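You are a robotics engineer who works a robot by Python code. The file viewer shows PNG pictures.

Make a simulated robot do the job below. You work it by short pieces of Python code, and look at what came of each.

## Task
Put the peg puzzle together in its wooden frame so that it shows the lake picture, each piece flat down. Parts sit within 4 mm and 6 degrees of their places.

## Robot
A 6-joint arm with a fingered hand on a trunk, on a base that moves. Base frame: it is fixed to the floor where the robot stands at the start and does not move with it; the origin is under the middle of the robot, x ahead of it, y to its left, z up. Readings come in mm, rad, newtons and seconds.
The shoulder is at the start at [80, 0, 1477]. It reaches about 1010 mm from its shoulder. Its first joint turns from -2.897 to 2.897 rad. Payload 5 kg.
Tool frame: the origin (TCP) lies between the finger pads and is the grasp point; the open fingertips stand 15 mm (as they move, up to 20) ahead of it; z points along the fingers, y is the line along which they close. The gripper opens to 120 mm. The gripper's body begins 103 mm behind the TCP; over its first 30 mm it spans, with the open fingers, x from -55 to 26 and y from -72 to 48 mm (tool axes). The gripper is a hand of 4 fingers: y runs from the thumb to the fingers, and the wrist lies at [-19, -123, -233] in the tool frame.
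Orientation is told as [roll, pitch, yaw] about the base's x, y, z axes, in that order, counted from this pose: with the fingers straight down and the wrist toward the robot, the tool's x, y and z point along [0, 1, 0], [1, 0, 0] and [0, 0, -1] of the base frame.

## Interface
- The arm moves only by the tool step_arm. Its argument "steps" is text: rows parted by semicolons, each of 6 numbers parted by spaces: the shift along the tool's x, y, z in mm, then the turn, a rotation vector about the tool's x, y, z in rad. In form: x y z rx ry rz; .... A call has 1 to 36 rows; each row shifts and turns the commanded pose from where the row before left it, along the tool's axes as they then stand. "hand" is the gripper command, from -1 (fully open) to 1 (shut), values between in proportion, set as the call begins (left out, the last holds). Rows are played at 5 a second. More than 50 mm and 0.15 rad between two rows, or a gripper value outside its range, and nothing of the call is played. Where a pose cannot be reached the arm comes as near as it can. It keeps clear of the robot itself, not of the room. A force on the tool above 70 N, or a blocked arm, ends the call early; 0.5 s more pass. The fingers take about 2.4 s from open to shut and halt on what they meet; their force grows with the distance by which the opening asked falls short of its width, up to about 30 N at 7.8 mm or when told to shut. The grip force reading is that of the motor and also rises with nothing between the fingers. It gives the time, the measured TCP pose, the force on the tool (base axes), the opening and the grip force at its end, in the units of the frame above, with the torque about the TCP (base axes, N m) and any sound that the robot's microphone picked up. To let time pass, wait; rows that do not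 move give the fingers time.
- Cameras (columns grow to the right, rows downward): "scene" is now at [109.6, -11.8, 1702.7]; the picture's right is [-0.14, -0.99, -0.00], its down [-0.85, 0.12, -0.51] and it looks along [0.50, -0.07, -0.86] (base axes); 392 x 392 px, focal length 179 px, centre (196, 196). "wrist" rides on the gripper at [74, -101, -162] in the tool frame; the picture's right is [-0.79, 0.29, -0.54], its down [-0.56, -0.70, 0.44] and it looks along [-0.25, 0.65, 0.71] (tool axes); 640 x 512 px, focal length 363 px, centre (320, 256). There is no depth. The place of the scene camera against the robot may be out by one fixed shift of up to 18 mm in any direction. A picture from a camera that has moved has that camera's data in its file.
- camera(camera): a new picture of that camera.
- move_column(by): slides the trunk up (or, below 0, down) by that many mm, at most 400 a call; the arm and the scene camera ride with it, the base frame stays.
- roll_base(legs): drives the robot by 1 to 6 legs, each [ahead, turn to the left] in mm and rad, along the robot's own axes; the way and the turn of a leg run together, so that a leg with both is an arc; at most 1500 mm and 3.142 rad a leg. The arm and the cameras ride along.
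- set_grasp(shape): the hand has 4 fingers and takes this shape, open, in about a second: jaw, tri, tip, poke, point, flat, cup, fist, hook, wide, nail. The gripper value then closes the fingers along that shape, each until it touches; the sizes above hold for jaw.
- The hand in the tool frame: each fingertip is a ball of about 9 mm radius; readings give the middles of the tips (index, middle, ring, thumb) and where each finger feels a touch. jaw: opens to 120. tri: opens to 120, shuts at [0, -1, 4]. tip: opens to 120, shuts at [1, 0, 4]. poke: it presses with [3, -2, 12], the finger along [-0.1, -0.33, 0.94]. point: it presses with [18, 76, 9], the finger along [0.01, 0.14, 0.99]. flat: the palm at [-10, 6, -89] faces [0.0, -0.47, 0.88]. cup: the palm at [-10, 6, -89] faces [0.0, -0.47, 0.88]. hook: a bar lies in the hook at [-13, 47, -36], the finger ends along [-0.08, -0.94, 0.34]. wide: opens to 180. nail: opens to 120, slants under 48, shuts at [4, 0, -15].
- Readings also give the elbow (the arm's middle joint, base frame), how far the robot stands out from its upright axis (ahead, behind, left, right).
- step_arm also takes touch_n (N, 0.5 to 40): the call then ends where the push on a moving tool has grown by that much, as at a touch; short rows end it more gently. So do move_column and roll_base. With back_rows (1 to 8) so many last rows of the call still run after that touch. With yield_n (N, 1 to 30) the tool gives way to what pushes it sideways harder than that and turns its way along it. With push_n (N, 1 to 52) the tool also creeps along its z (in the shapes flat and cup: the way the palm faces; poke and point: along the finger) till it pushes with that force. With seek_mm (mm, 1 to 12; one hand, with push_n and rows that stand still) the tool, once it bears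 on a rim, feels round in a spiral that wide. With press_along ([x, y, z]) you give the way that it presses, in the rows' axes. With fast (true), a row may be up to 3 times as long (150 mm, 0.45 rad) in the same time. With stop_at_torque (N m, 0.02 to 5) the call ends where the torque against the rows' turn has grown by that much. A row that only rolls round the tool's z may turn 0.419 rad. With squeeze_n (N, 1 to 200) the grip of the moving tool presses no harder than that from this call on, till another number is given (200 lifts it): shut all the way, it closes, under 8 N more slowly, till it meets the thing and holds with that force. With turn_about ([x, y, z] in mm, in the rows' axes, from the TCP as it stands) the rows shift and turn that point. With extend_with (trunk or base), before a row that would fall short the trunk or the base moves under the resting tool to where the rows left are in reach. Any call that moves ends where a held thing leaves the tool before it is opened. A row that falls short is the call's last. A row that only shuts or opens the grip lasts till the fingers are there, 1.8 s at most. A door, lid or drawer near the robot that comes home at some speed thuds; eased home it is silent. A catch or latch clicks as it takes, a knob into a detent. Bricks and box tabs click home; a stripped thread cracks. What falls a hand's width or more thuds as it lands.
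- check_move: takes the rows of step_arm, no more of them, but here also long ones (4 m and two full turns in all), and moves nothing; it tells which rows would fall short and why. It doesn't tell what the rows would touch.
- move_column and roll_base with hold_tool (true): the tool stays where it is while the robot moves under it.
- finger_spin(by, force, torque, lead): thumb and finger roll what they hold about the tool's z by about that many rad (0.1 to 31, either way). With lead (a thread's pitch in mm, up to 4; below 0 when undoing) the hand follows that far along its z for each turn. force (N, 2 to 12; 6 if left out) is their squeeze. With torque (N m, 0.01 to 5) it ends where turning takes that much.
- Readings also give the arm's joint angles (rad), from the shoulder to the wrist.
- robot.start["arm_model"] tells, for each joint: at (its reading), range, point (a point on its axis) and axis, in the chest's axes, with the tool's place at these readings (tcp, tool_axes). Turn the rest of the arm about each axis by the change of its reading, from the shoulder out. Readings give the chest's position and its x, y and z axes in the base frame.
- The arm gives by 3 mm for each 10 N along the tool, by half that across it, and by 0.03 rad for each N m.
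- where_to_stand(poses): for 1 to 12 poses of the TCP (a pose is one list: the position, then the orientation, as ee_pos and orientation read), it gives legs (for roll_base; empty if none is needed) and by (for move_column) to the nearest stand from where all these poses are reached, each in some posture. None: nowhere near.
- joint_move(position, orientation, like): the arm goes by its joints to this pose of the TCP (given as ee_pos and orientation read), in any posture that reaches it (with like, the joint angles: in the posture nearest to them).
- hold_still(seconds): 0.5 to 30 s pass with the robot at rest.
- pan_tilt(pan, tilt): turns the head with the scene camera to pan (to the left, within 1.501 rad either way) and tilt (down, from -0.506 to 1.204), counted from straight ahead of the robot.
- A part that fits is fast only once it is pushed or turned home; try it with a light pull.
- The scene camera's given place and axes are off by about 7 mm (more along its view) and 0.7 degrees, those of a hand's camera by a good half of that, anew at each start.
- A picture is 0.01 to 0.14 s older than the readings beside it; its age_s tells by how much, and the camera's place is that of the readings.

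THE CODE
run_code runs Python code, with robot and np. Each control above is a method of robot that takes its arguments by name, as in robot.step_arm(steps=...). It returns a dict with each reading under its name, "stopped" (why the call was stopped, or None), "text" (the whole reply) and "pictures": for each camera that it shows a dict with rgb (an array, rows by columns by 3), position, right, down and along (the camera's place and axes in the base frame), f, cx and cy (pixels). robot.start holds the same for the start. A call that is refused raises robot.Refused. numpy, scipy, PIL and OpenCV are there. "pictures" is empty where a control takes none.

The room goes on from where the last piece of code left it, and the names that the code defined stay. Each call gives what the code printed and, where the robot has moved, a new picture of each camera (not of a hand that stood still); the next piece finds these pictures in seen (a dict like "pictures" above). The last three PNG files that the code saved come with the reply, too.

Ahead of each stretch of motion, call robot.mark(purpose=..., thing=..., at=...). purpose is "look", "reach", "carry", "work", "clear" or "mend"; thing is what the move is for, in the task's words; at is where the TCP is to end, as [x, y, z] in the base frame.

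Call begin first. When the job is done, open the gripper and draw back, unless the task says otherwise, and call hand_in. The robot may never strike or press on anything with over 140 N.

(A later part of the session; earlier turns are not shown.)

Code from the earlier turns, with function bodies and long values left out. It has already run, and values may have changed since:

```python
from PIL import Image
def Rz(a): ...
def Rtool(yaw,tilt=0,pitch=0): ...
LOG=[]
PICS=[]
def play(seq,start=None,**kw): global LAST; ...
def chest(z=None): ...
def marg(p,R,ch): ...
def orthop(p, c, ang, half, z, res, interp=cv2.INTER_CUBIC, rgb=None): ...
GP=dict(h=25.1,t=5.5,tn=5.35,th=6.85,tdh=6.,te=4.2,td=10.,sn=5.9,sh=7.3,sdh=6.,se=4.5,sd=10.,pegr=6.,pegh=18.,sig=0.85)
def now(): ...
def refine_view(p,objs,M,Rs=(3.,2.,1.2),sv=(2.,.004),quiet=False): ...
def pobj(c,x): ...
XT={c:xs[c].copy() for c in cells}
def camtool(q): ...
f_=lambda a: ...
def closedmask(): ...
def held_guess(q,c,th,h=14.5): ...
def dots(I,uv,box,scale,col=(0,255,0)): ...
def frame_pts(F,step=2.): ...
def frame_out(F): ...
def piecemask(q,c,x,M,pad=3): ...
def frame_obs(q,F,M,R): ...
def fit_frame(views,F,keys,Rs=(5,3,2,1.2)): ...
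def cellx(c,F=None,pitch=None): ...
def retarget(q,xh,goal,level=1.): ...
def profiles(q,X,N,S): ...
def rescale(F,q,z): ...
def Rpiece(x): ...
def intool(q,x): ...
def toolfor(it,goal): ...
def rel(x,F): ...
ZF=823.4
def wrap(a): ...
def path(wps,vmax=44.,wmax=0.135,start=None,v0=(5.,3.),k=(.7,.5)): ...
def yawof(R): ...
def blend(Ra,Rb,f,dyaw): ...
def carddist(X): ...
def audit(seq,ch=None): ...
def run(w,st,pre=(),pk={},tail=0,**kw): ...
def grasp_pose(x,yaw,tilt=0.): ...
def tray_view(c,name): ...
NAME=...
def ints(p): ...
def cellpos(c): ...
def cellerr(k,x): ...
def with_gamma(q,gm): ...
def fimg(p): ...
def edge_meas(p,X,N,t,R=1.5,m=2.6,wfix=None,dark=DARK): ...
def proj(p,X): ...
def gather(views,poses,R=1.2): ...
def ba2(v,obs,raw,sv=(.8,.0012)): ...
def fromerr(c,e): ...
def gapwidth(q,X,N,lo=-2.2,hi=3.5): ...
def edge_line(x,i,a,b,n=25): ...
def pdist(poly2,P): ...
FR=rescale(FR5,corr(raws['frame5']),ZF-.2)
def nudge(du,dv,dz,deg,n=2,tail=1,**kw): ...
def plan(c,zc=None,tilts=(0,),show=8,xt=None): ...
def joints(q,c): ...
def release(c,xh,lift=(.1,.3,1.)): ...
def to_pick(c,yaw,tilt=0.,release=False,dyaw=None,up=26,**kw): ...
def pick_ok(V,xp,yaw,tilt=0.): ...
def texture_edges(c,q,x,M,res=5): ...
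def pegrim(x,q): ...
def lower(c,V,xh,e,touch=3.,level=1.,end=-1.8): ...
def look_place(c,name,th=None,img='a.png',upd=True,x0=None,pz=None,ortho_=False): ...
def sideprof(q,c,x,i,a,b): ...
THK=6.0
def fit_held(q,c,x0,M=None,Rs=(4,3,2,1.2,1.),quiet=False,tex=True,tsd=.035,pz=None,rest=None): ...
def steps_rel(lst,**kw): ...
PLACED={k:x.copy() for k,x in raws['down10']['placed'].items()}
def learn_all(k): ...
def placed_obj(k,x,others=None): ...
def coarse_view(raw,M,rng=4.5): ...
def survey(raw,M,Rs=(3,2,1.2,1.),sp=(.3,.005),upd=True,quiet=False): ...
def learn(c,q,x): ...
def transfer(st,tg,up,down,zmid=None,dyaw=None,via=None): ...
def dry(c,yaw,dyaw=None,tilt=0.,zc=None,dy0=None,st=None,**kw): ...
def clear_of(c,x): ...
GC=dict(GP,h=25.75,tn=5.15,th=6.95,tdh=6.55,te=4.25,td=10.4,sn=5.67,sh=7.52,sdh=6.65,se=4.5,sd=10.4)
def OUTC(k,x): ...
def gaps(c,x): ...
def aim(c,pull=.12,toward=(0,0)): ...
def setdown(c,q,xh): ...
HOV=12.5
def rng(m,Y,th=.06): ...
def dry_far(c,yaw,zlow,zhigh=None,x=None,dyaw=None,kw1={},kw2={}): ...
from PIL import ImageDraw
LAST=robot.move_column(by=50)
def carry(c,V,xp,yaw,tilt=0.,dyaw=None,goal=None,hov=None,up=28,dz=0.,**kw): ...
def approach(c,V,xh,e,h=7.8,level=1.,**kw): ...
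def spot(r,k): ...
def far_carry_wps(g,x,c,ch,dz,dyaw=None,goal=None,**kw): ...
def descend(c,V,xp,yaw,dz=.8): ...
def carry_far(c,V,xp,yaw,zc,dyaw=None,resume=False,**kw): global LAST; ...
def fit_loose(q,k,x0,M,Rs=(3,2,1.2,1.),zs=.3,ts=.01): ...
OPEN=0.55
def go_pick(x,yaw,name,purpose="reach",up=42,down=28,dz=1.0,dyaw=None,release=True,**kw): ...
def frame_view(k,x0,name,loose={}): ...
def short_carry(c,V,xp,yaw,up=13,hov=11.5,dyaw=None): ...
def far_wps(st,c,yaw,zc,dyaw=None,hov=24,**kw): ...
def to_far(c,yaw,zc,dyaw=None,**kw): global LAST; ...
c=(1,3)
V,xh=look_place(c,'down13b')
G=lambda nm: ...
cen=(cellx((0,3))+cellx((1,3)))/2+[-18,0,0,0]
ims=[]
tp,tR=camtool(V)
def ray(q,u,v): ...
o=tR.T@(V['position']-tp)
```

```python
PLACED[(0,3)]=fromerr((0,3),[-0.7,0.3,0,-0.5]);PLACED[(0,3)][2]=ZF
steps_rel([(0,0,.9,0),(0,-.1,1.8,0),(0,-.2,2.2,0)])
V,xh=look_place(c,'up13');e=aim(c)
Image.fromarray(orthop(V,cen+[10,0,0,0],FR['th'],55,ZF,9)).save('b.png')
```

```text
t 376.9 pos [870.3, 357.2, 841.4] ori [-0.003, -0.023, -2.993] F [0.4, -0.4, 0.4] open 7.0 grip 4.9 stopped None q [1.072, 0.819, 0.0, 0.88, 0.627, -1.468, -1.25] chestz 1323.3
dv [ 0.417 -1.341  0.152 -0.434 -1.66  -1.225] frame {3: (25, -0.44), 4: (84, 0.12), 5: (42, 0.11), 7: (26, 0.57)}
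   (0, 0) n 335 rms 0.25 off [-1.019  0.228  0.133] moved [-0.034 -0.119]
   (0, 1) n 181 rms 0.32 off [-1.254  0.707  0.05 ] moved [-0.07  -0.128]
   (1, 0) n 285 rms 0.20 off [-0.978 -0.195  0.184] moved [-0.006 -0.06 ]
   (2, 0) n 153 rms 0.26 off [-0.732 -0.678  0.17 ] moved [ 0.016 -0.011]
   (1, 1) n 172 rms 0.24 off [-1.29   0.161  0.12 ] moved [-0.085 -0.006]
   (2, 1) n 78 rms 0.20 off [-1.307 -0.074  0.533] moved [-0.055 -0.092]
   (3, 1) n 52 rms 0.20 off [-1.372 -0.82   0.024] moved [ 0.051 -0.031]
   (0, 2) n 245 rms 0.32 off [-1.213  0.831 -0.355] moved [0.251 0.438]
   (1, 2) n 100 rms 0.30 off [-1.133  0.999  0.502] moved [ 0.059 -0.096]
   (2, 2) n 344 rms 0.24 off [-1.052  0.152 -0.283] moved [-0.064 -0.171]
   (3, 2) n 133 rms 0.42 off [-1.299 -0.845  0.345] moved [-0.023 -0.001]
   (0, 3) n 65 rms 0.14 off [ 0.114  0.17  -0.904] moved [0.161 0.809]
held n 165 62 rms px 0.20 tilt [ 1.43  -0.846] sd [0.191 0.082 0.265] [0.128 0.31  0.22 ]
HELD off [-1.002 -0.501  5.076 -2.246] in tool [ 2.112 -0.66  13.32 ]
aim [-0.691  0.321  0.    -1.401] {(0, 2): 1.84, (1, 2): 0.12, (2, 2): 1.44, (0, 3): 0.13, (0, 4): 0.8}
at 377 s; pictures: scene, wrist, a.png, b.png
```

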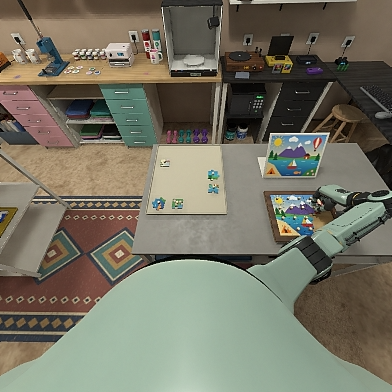

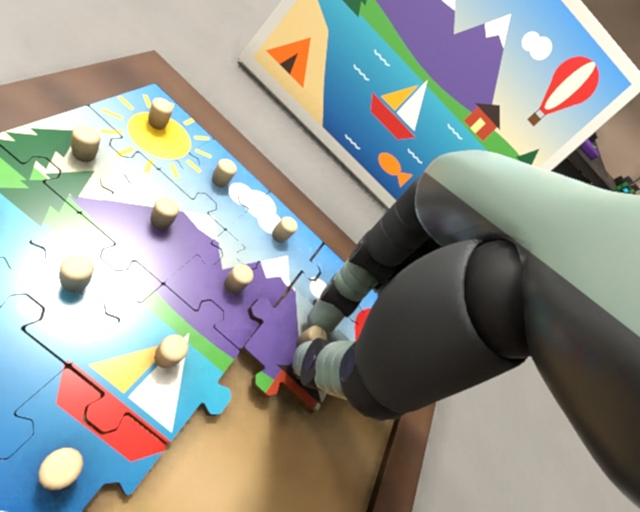

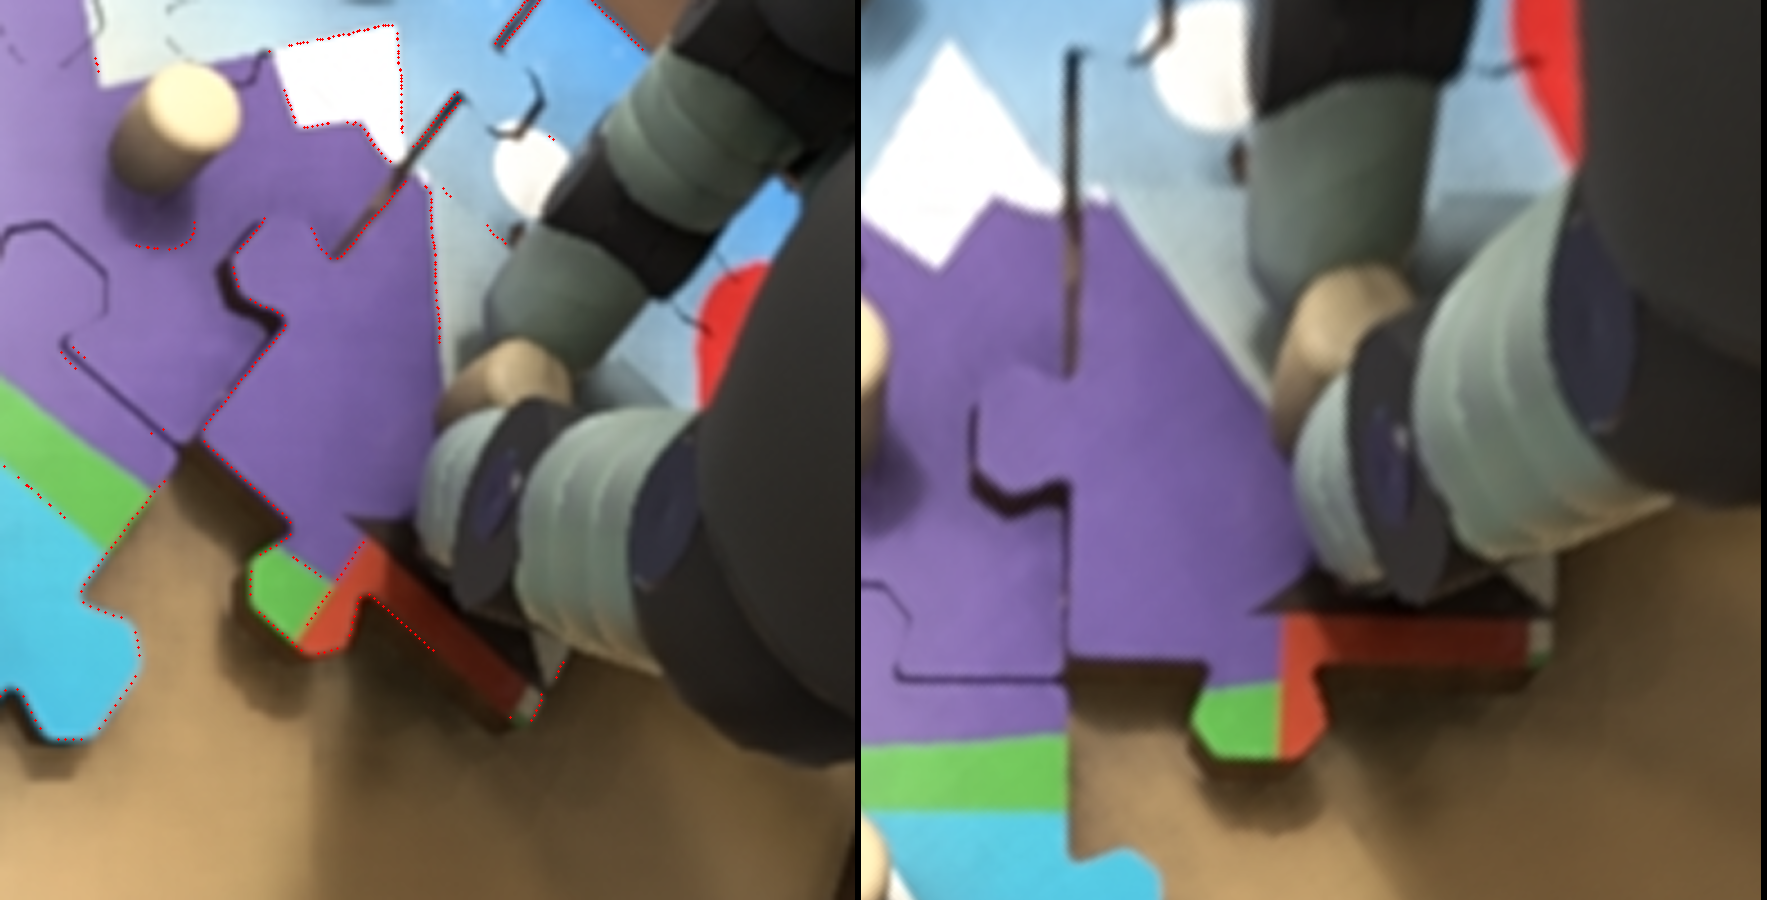

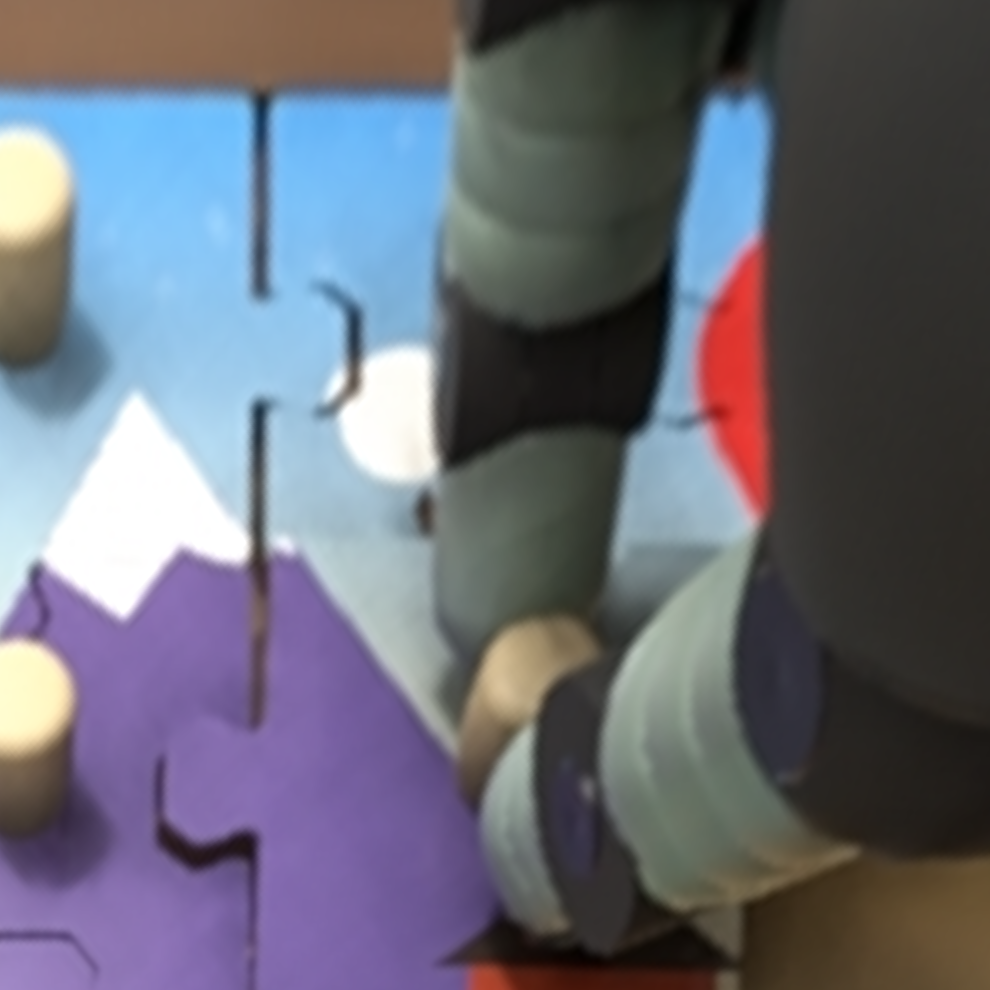

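```python
steps_rel([(0,0,-.8,.1),(0,0.05,-2,.3),(0,.1,-3.3,.6),(0,.2,-4.6,.9),(0,.3,-5.7,1.1),(0,.3,-6.5,1.2)],touch_n=4.)
V,xh=look_place(c,'down13c');print(LAST['fingertips'])
```

```text
t 378.6 pos [869.5, 355.8, 836.1] ori [-0.007, -0.022, -2.968] F [0.2, 0.9, 1.0] open 7.1 grip 5.1 stopped None q [1.072, 0.831, 0.0, 0.843, 0.632, -1.459, -1.285] chestz 1323.4
dv [ 1.381 -1.337 -0.703 -0.899 -0.562 -1.533] frame {3: (27, -0.5), 4: (83, 0.16), 5: (44, 0.07), 7: (27, 0.7)}
   (0, 0) n 335 rms 0.27 off [-1.006  0.235  0.108] moved [-0.006  0.013]
   (0, 1) n 189 rms 0.33 off [-1.344  0.704 -0.026] moved [ 0.   -0.09]
   (1, 0) n 297 rms 0.20 off [-0.974 -0.191  0.17 ] moved [-0.004  0.004]
   (2, 0) n 170 rms 0.28 off [-0.723 -0.708  0.149] moved [0.031 0.009]
   (1, 1) n 170 rms 0.23 off [-1.302  0.205  0.129] moved [-0.044 -0.01 ]
   (2, 1) n 90 rms 0.14 off [-1.345 -0.151  0.465] moved [ 0.076 -0.041]
   (3, 1) n 53 rms 0.19 off [-1.464 -0.778 -0.034] moved [-0.045 -0.091]
   (0, 2) n 259 rms 0.26 off [-1.231  0.823 -0.333] moved [ 0.008 -0.018]
   (1, 2) n 109 rms 0.38 off [-1.17   0.907  0.319] moved [ 0.091 -0.041]
   (2, 2) n 353 rms 0.25 off [-1.115  0.086 -0.266] moved [ 0.064 -0.066]
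   (3, 2) n 132 rms 0.42 off [-1.39  -0.925  0.294] moved [ 0.076 -0.094]
   (0, 3) n 61 rms 0.08 off [ 0.293  0.366 -1.021] moved [-0.19   0.185]
held n 136 62 rms px 0.17 tilt [0.091 0.133] sd [0.225 0.089 0.327] [0.139 0.324 0.276]
HELD off [-1.264 -0.002  0.184 -1.551] in tool [ 2.141 -0.242 13.333]
[[2.4, 12.7, 4.5], [-11.1, -4.4, -67.2], [-33.3, -6.2, -76.2], [1.7, -13.8, 3.1]]
at 379 s; pictures: scene, wrist, a.png
```

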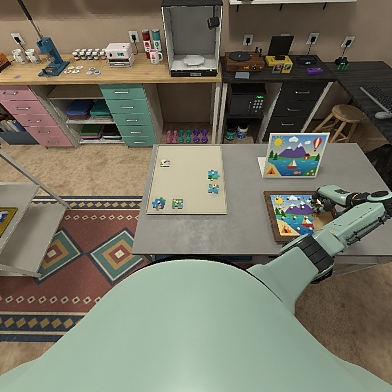

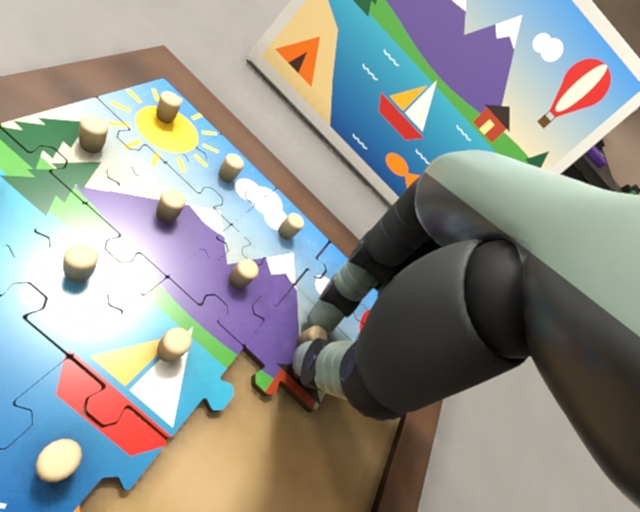

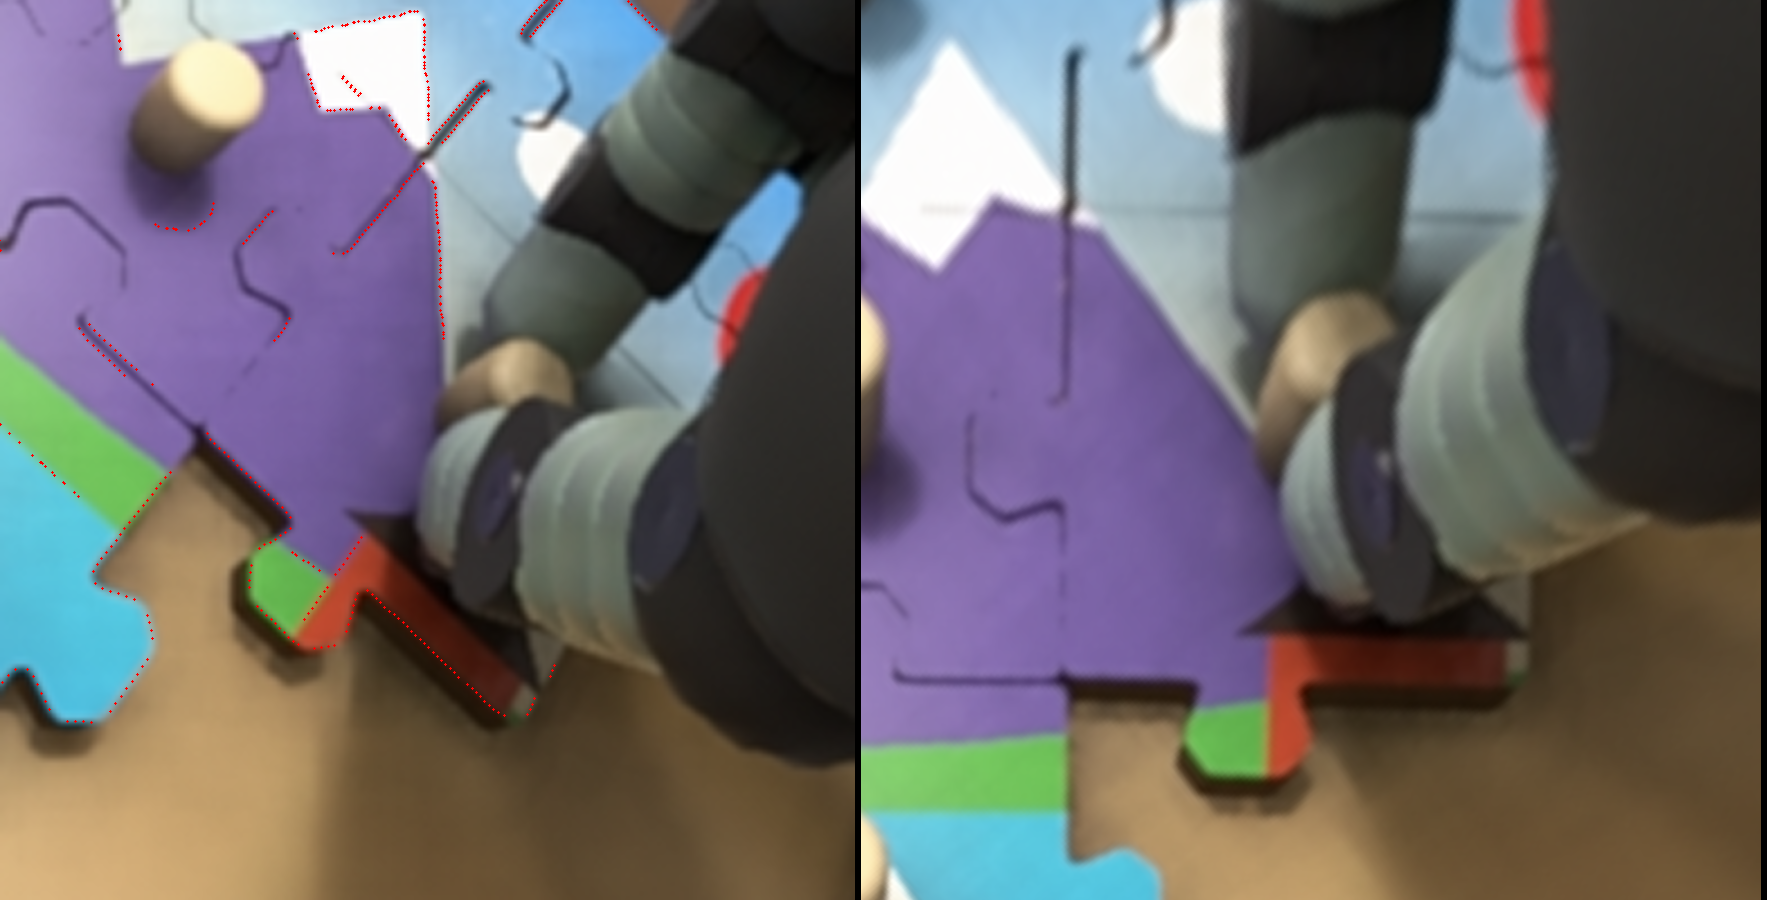

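```python
setdown(c,V,xh)
c=(1,4);SP=spot(2.55,3.52)
print(SP,{k:round(np.linalg.norm(OUTC(k,PLACED[k])-SP,axis=1).min(),1) for k in PLACED if k[1]>=2},'wall',-pdist(frame_out(FR)[0][:,:2],SP[None]))
Y=np.radians(np.arange(80,230,10.));print(marg(np.r_[SP,838],Rtool(Y,0),chest()))
for y,d in ((150,42),(155,38),(160,34)):
    YAW=np.radians(y);st=now();g=grasp_pose(XT[c],YAW);audit(path(transfer(st,g,38,28,zmid=st[0][2]+43),start=st))
    gx=np.r_[SP,ZF+HOV,XT[c][3]+np.radians(d)];tg=toolfor((g[1].T@(XT[c][:3]-g[0]),g[1].T@Rz(XT[c][3])),gx)
    audit(path(transfer(g,tg,28,18),start=g,wmax=.146))
```

```text
set (1, 3) [-1.264 -0.002  0.184 -1.551]
[952.669 379.25 ] {(0, 2): np.float64(120.6), (1, 2): np.float64(77.9), (2, 2): np.float64(50.6), (3, 2): np.float64(54.8), (0, 3): np.float64(106.8), (0, 4): np.float64(98.0), (1, 3): np.float64(53.6)} wall [49.9]
[ 0.542  0.6    0.646  0.676  0.688  0.679  0.632  0.568  0.489  0.4    0.304  0.203  0.102  0.003 -0.091]
rows 26 margin 0.12 q5 1.62 D 721 elbow z 939 card 119 max dq 0.23
rows 27 margin 0.14 q5 1.73 D 719 elbow z 933 card 152 max dq 0.23
rows 26 margin 0.15 q5 1.63 D 715 elbow z 940 card 118 max dq 0.22
rows 27 margin 0.17 q5 1.74 D 713 elbow z 934 card 150 max dq 0.22
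rows 26 margin 0.17 q5 1.64 D 712 elbow z 941 card 116 max dq 0.22
rows 27 margin 0.18 q5 1.75 D 710 elbow z 935 card 149 max dq 0.21
at 379 s; pictures: none, as the robot has not moved
```

```python
YAW=np.radians(153)
go_pick(XT[c],YAW,NAME[c],up=38,dz=2.8)
V,xp=tray_view(c,'pick14');print(pick_ok(V,xp,YAW))
```

```text
rows 31 margin 0.15 q5 1.63 D 717 elbow z 940 card 118 max dq 0.20
t 386.8 pos [536.4, -358.9, 829.4] ori [-0.005, 0.003, 2.67] F [0.0, -0.4, 0.7] open 26.1 grip 0.1 stopped None q [-0.328, 0.84, 0.0, 0.787, -0.48, -1.182, 0.846] chestz 1323.3
err [-1.427  2.002 -1.946  2.818 -4.9   -0.442] lean [0.0005, 0.0114]
view fit n 134 rms px 0.29 dv [-0.69   0.116 -1.234  1.769 -2.166 -1.477]
piece vs map [-0.061  0.023] peg in tool [ 0.85  -2.268 15.515]
grasp correction [ 1.14  -0.454 -1.21 ]
True
at 387 s; pictures: scene, wrist
```

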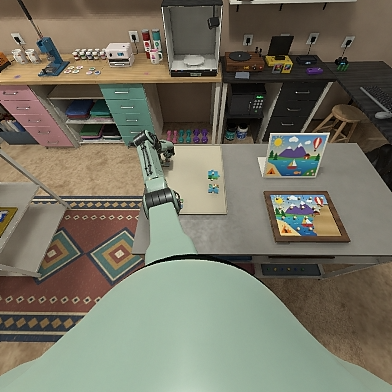

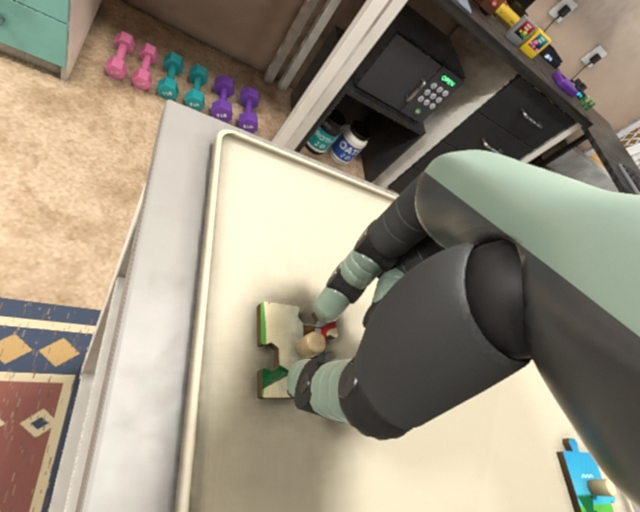

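```python
GOAL=np.r_[SP,ZF,xp[3]+np.radians(40)]
carry(c,V,xp,YAW,goal=GOAL)
V,xh=look_place(c,'hov14',th=GOAL[3]);print(xh[:2]-SP,xh[2]-ZF,np.degrees(xh[3:]))
```

```text
texture points 39 70
rows 31 margin 0.14 q5 1.74 D 717 elbow z 934 card 150 max dq 0.22
t 394.1 pos [952.8, 378.2, 849.9] ori [-0.001, -0.002, -2.919] F [0.1, -0.2, -0.2] open 6.2 grip 9.9 stopped None q [1.194, 0.813, 0.0, 0.923, 0.639, -1.621, -1.381] chestz 1323.3
err [ 2.564 -2.789 -0.476 -0.579  1.682 -3.365] lean [0.0005, 0.0119]
dv [ 0.648  0.474 -0.714 -0.125  2.433 -0.444] frame {2: (36, -0.22), 3: (23, -0.16), 4: (94, 0.11), 5: (75, -0.19), 6: (64, -0.13), 7: (22, 0.04)}
   (0, 0) n 282 rms 0.28 off [-0.976  0.445  0.108] moved [-0.209  0.038]
   (0, 1) n 125 rms 0.28 off [-1.383  1.039  0.017] moved [-0.337 -0.027]
   (1, 0) n 258 rms 0.27 off [-0.874 -0.332  0.115] moved [0.145 0.095]
   (2, 0) n 298 rms 0.21 off [-0.695 -0.674  0.215] moved [-0.033  0.029]
   (3, 0) n 99 rms 0.25 off [-0.901 -1.221  0.319] moved [0.091 0.014]
   (1, 1) n 146 rms 0.30 off [-1.223  0.065  0.193] moved [0.142 0.073]
   (2, 1) n 155 rms 0.17 off [-1.346 -0.06   0.497] moved [-0.091  0.003]
   (3, 1) n 154 rms 0.22 off [-1.238 -0.864 -0.131] moved [0.095 0.223]
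   (0, 2) n 221 rms 0.38 off [-1.384  1.217 -0.319] moved [-0.4   -0.139]
   (1, 2) n 143 rms 0.28 off [-1.605  0.695 -0.316] moved [ 0.195 -0.443]
   (2, 2) n 370 rms 0.28 off [-1.172  0.15  -0.303] moved [-0.066 -0.054]
   (3, 2) n 217 rms 0.36 off [-1.489 -0.864  0.257] moved [-0.065 -0.097]
   (0, 3) n 89 rms 0.12 off [ 0.282  0.413 -1.096] moved [-0.048 -0.009]
   (1, 3) n 166 rms 0.14 off [-1.357 -0.488 -1.525] moved [ 0.482 -0.111]
held n 161 45 rms px 0.30 tilt [ 1.558 -3.23 ] sd [0.258 0.091 0.44 ] [0.188 0.446 0.438]
HELD off [-25.934 -84.173  12.512 -43.706] in tool [ 0.502 -1.974 14.021]
[ 3.534 -1.108] 12.51239485887379 [44.145  1.558 -3.23 ]
at 394 s; pictures: scene, wrist, a.png
```

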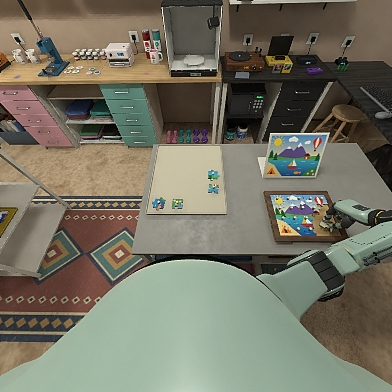

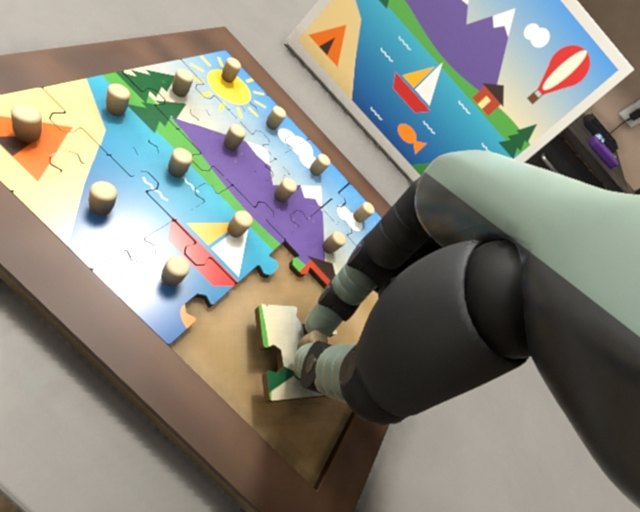

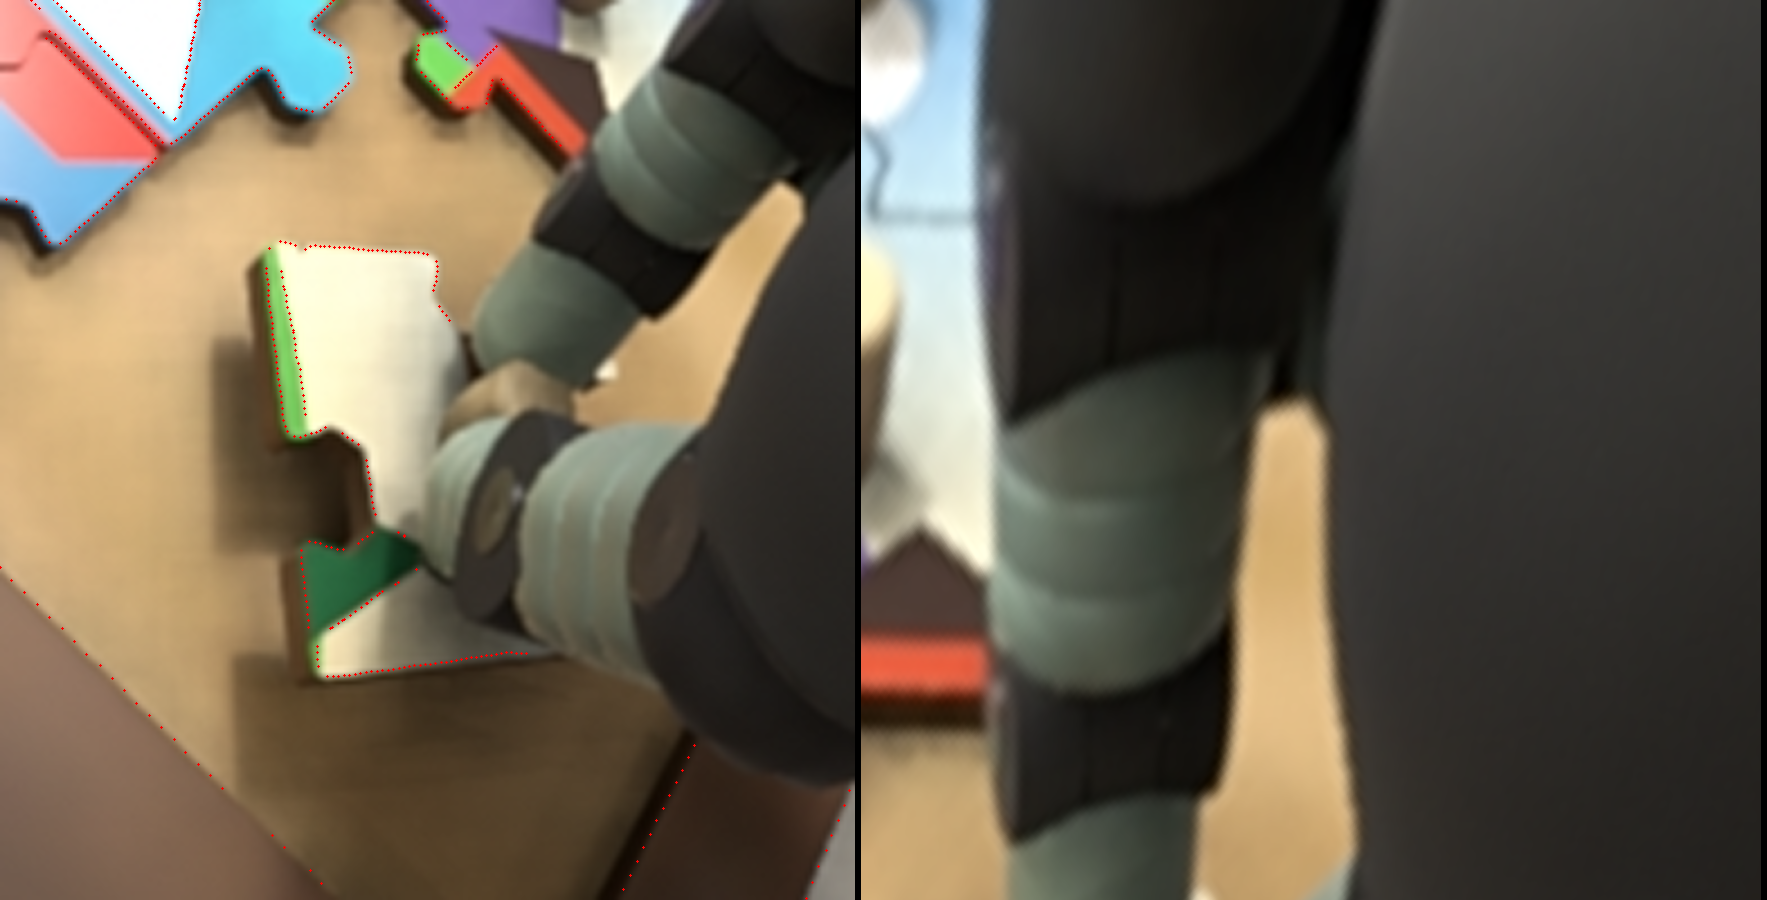

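```python
h0=xh[2]-ZF;seq=[]
for f,h in [(.4,h0-3),(.8,6),(1,3.4),(1,1.5),(1,.2),(1,-.8),(1,-1.5)]:
    seq.append(retarget(V,xh,np.r_[xh[:2],ZF+h,xh[3]],f))
play(seq,start=camtool(V),touch_n=3.)
V,xh=look_place(c,'rest14',th=xh[3],img=None);print(xh[:2]-SP,xh[2]-ZF,np.degrees(xh[3:]))
assert abs(xh[2]-ZF)<1.8
X14=np.r_[xh[:2],ZF,xh[3]]
YAW=np.radians(92)
st=now();tg=grasp_pose(X14,YAW);tg=(tg[0]+[0,0,.8],tg[1]);dy=wrap(yawof(tg[1])-yawof(st[1]));print(np.degrees(dy))
robot.mark(purpose="reach",thing=NAME[c],at=ints(tg[0]))
w=[(st[0]+[0,0,14],blend(st[1],tg[1],.1,dy)),((st[0]+tg[0])/2+[0,0,22],blend(st[1],tg[1],.5,dy)),(tg[0]+[0,0,12],blend(st[1],tg[1],.92,dy)),tg]
run(w,st,pre=[(st[0]+[0,0,h],st[1]) for h in(.05,.1,.3,.8)],pk=dict(v0=(4.,3.),k=(.55,.5),wmax=.146),hand=OPEN)
V,xp=frame_view(c,X14,'re14');print(pick_ok(V,xp,YAW))
```

```text
t 396.2 pos [954.6, 378.2, 836.9] ori [0.013, -0.059, -2.917] F [-0.9, 1.1, 1.4] open 3.8 grip 10.2 stopped stopped in row 7: the force on the tool changed by as much as was asked; the commanded pose now lies on the row's line, as far along as the tool got q [1.216, 0.82, 0.0, 0.852, 0.698, -1.587, -1.429] chestz 1323.3
dv [ 1.083  0.103  0.295 -0.129 -0.656 -2.768] frame {2: (44, -0.3), 3: (19, -0.18), 4: (93, 0.21), 5: (76, -0.13), 6: (64, -0.04), 7: (23, 0.12)}
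   (0, 0) n 282 rms 0.32 off [-1.034  0.51   0.077] moved [-0.068 -0.055]
   (0, 1) n 135 rms 0.30 off [-1.412  1.102 -0.064] moved [-0.063 -0.027]
   (1, 0) n 255 rms 0.26 off [-0.89  -0.359  0.202] moved [ 0.026 -0.017]
   (2, 0) n 296 rms 0.23 off [-0.725 -0.71   0.171] moved [ 0.034 -0.032]
   (3, 0) n 116 rms 0.28 off [-0.865 -1.317  0.35 ] moved [0.097 0.032]
   (1, 1) n 143 rms 0.28 off [-1.287 -0.005  0.284] moved [ 0.068 -0.066]
   (2, 1) n 146 rms 0.16 off [-1.364 -0.005  0.48 ] moved [-0.056 -0.016]
   (3, 1) n 196 rms 0.20 off [-1.402 -0.847 -0.06 ] moved [-0.023 -0.163]
   (0, 2) n 242 rms 0.32 off [-1.471  1.131 -0.194] moved [ 0.082 -0.09 ]
   (1, 2) n 134 rms 0.27 off [-1.63   0.738 -0.464] moved [-0.044 -0.023]
   (2, 2) n 366 rms 0.26 off [-1.144  0.15  -0.318] moved [0.001 0.028]
   (3, 2) n 242 rms 0.31 off [-1.413 -0.95   0.303] moved [0.089 0.072]
   (0, 3) n 83 rms 0.08 off [ 0.331  0.592 -1.105] moved [-0.177  0.055]
   (1, 3) n 153 rms 0.16 off [-1.306 -0.476 -1.565] moved [-0.01   0.051]
held n 138 48 rms px 0.32 tilt [ 0.566 -0.264] sd [0.355 0.091 0.512] [0.218 0.414 0.457]
HELD off [-26.092 -85.337   0.073 -44.714] in tool [ 0.638 -2.462 13.946]
[ 4.691 -1.309] 0.0732271366355235 [43.137  0.566 -0.264]
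-100.7290804430154
rows 23 margin 0.17 q5 1.59 D 713 elbow z 977 card 222 max dq 0.16
t 402.1 pos [957.0, 379.5, 836.6] ori [0.006, 0.002, 1.608] F [-0.3, 0.0, -0.4] open 27.5 grip 0.0 stopped None q [0.942, 0.494, 0.0, 1.466, -0.332, -1.391, 0.525] chestz 1323.3
err [-1.354  0.725 -1.039 -2.243  6.68  -0.405] lean [0.0004, 0.0119]
dv [ 0.335 -1.422  0.632 -2.137  0.185 -3.103] frame {2: (13, -0.1), 3: (52, 0.21), 4: (29, -0.3), 6: (14, 0.11), 7: (76, 0.0)}
   (1, 1) n 3 rms 0.13 off [-1.386 -0.006  0.272] moved [-0.003 -0.099]
   (0, 2) n 36 rms 0.17 off [-1.215  1.095 -0.266] moved [0.046 0.255]
   (1, 2) n 109 rms 0.31 off [-1.591  1.028 -0.45 ] moved [-0.288  0.05 ]
   (2, 2) n 297 rms 0.29 off [-1.202  0.276 -0.219] moved [-0.128 -0.053]
   (3, 2) n 92 rms 0.26 off [-1.522 -0.611  0.153] moved [-0.342 -0.096]
   (0, 3) n 66 rms 0.23 off [ 0.244 -0.021 -0.943] moved [ 0.61 -0.11]
   (0, 4) n 407 rms 0.24 off [-0.004 -0.538 -0.704] moved [0.581 0.766]
   (1, 3) n 244 rms 0.30 off [-1.335 -0.095 -1.538] moved [-0.381 -0.015]
loose (1, 4) n 183 rms 0.32 [-25.532 -88.438   0.008 -44.607] [-0.002 -0.002]
peg in tool [-3.635 -2.674 14.382]
grasp correction [ 4.534 -1.478 -0.085]
False
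at 402 s; pictures: scene, wrist, a.png
```

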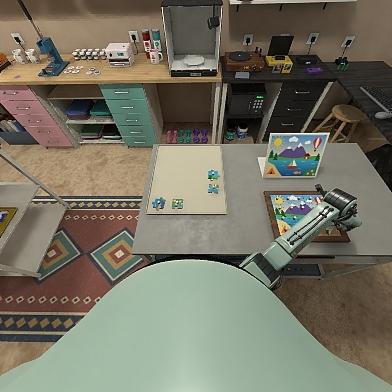

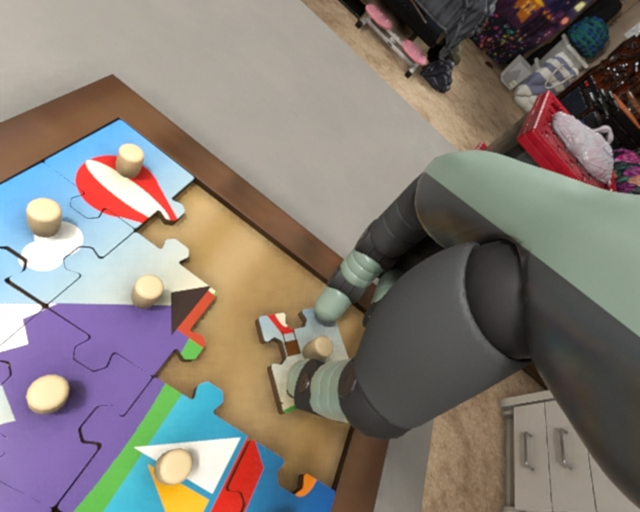

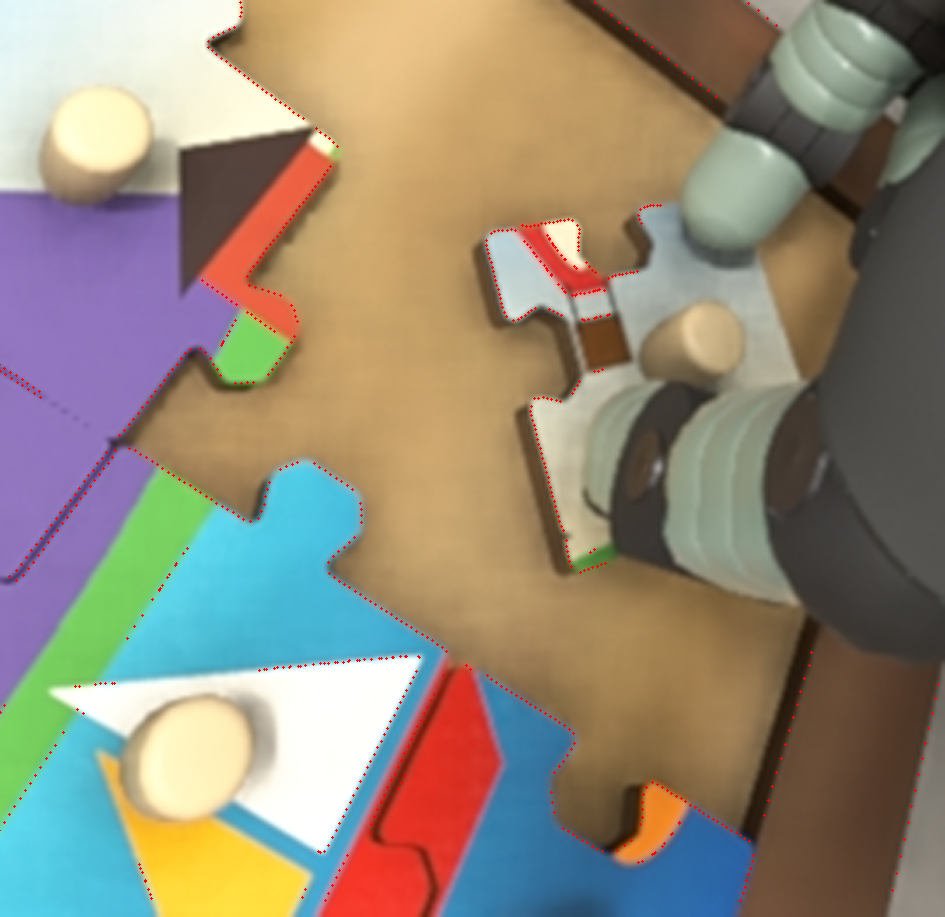

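```python
learn(c,V,xp);st=camtool(V);g=grasp_pose(xp,YAW);g1=(g[0]+[0,0,.3],g[1])
play([((st[0]+g1[0]*2)/3,g1[1]),g1],start=st)
V,xp=frame_view(c,xp,'re14b');assert pick_ok(V,xp,YAW)
short_carry(c,V,xp,YAW,up=14,hov=12)
V,xh=look_place(c,'hov14b');e=aim(c)
```

```text
texture points 45 59
t 402.8 pos [961.2, 378.8, 839.9] ori [-0.003, -0.006, 1.607] F [0.3, 0.6, -0.9] open 27.5 grip 0.0 stopped None q [0.942, 0.483, 0.0, 1.482, -0.342, -1.395, 0.52] chestz 1323.3
dv [ 0.372 -0.961  0.796 -2.905 -0.883  1.19 ] frame {2: (12, -0.24), 3: (55, 0.16), 4: (27, -0.2), 6: (14, 0.28), 7: (78, 0.07)}
   (1, 1) n 3 rms 0.23 off [-1.509  0.293  0.296] moved [-0.304 -0.112]
   (0, 2) n 34 rms 0.24 off [-1.202  1.019 -0.322] moved [0.076 0.01 ]
   (1, 2) n 110 rms 0.31 off [-1.605  1.091 -0.391] moved [-0.064 -0.012]
   (2, 2) n 325 rms 0.30 off [-1.204  0.273 -0.286] moved [ 0.003 -0.002]
   (3, 2) n 117 rms 0.25 off [-1.541 -0.715  0.131] moved [ 0.103 -0.022]
   (0, 3) n 106 rms 0.23 off [ 0.267  0.157 -1.05 ] moved [-0.177  0.03 ]
   (0, 4) n 413 rms 0.23 off [ 0.092 -0.462 -0.745] moved [-0.072  0.099]
   (1, 3) n 291 rms 0.23 off [-1.295 -0.089 -1.585] moved [-0.005  0.04 ]
loose (1, 4) n 205 rms 0.20 [-25.549 -88.509   0.02  -44.598] [ 0.001 -0.011]
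peg in tool [ 0.894 -0.916 15.058]
grasp correction [ 0.068  0.218 -0.764]
texture points 57 51
aim [-0.267 -0.872  0.     0.186] {'wall': 0.98, (0, 3): 1.21, (0, 4): 0.18, (1, 3): 0.07}
rows 16 margin 0.38 q5 1.42 D 670 elbow z 980 card 164 max dq 0.14
t 406.2 pos [873.2, 408.7, 850.2] ori [0.002, -0.008, 2.383] F [0.0, 0.2, -0.3] open 7.3 grip 10.0 stopped None q [1.007, 0.684, 0.0, 1.166, 0.178, -1.211, -0.293] chestz 1323.3
err [-0.537  0.621  0.942  3.97   8.099 -2.419] lean [0.0004, 0.0118]
dv [ 0.506 -0.021 -0.047 -2.343 -2.497  0.196] frame {3: (27, -0.05), 4: (76, 0.23), 7: (41, 0.12)}
   (0, 2) n 262 rms 0.32 off [-1.264  0.841 -0.29 ] moved [ 0.175 -0.068]
   (1, 2) n 138 rms 0.41 off [-1.566  0.913 -0.157] moved [0.18  0.033]
   (2, 2) n 122 rms 0.33 off [-1.143  0.15  -0.193] moved [0.125 0.056]
   (0, 3) n 180 rms 0.19 off [ 0.184  0.293 -1.036] moved [-0.139 -0.078]
   (0, 4) n 298 rms 0.20 off [ 0.031 -0.184 -0.701] moved [-0.28 -0.05]
   (1, 3) n 261 rms 0.23 off [-1.29  -0.082 -1.497] moved [-0.006  0.006]
held n 171 72 rms px 0.20 tilt [-1.145 -1.737] sd [0.044 0.146 0.237] [0.122 0.339 0.266]
HELD off [ 0.201 -0.829 12.104  6.429] in tool [ 0.813 -1.249 14.344]
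aim [-0.241 -0.789  0.     0.264] {'wall': 0.92, (0, 3): 1.32, (0, 4): 0.16, (1, 3): 0.07}
at 406 s; pictures: scene, wrist, a.png
```

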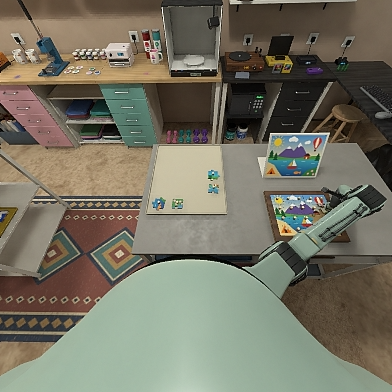

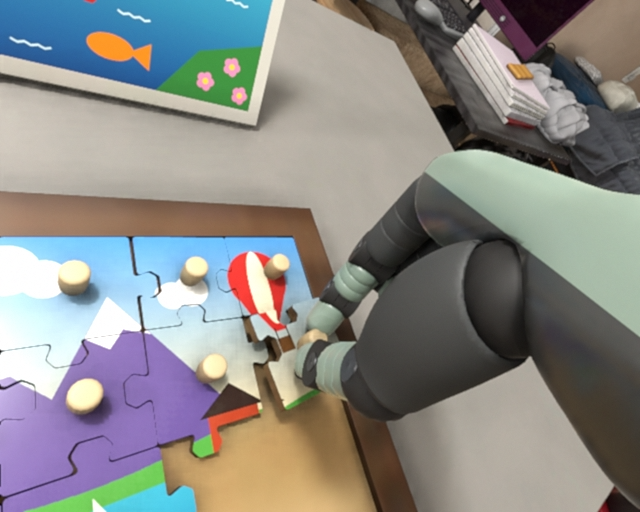

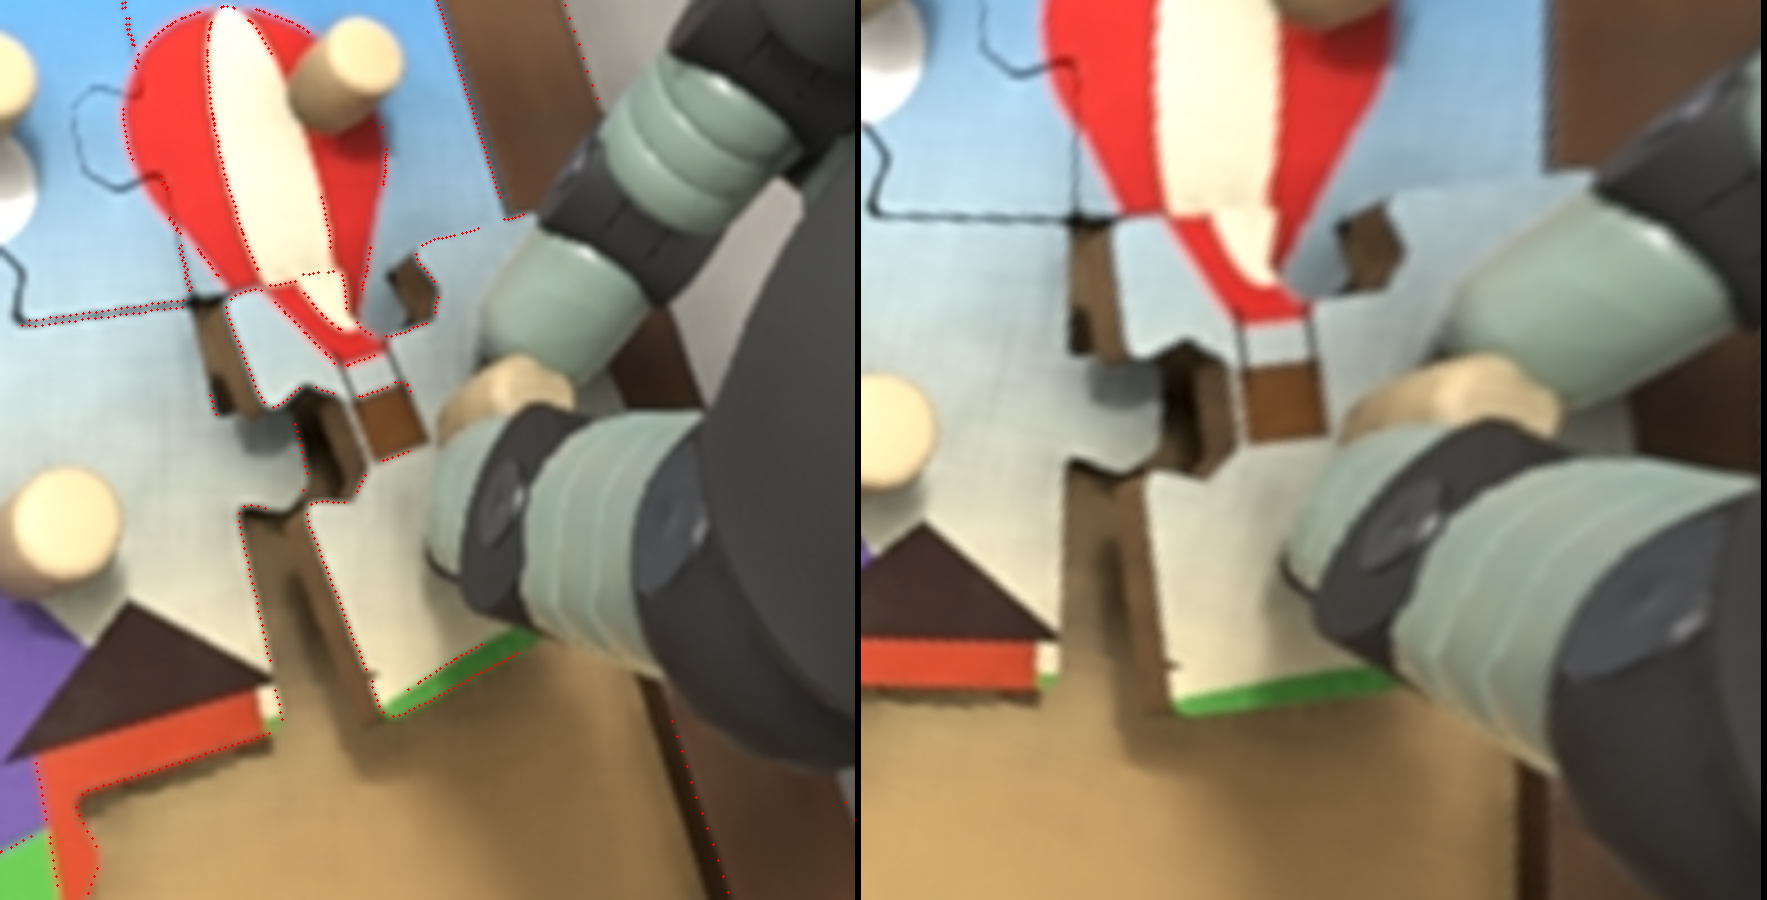

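```python
e=np.array([-0.35,-0.8,0,-0.1]);print(gaps(c,fromerr(c,e)));approach(c,V,xh,e); V,xh=look_place(c,'low14'); aim(c)
```

```text
{'wall': np.float64(1.1051187079491323), (0, 3): np.float64(1.1960759842124435), (0, 4): np.float64(0.1548098475035611), (1, 3): np.float64(-0.018037925515938465)}
t 407.7 pos [873.7, 407.1, 845.5] ori [0.005, -0.041, 2.274] F [0.6, -0.3, 0.7] open 7.2 grip 9.9 stopped None q [0.99, 0.639, 0.0, 1.22, 0.105, -1.171, -0.162] chestz 1323.3
dv [ 0.737 -0.9    0.547  0.649 -3.341  0.214] frame {3: (24, -0.04), 4: (71, 0.33), 7: (47, -0.01)}
   (1, 1) n 8 rms 0.21 off [-1.494  0.293  0.284] moved [0.    0.015]
   (0, 2) n 248 rms 0.26 off [-1.332  0.793 -0.302] moved [ 0.046 -0.07 ]
   (1, 2) n 130 rms 0.48 off [-1.493  0.8    0.142] moved [0.115 0.069]
   (2, 2) n 54 rms 0.38 off [-1.126  0.06  -0.075] moved [0.091 0.013]
   (0, 3) n 182 rms 0.20 off [ 0.111  0.335 -0.994] moved [-0.045 -0.072]
   (0, 4) n 300 rms 0.21 off [-0.021 -0.092 -0.613] moved [-0.094 -0.049]
   (1, 3) n 221 rms 0.25 off [-1.275 -0.125 -1.441] moved [0.043 0.013]
held n 174 73 rms px 0.20 tilt [ 0.111 -0.052] sd [0.041 0.152 0.24 ] [0.141 0.318 0.311]
HELD off [-1.014 -0.527  7.126 -1.423] in tool [ 1.205 -1.282 14.294]
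aim [-0.198 -0.752  0.     0.393] {'wall': 0.82, (0, 3): 1.41, (0, 4): 0.14, (1, 3): 0.06}
at 408 s; pictures: scene, wrist, a.png
```

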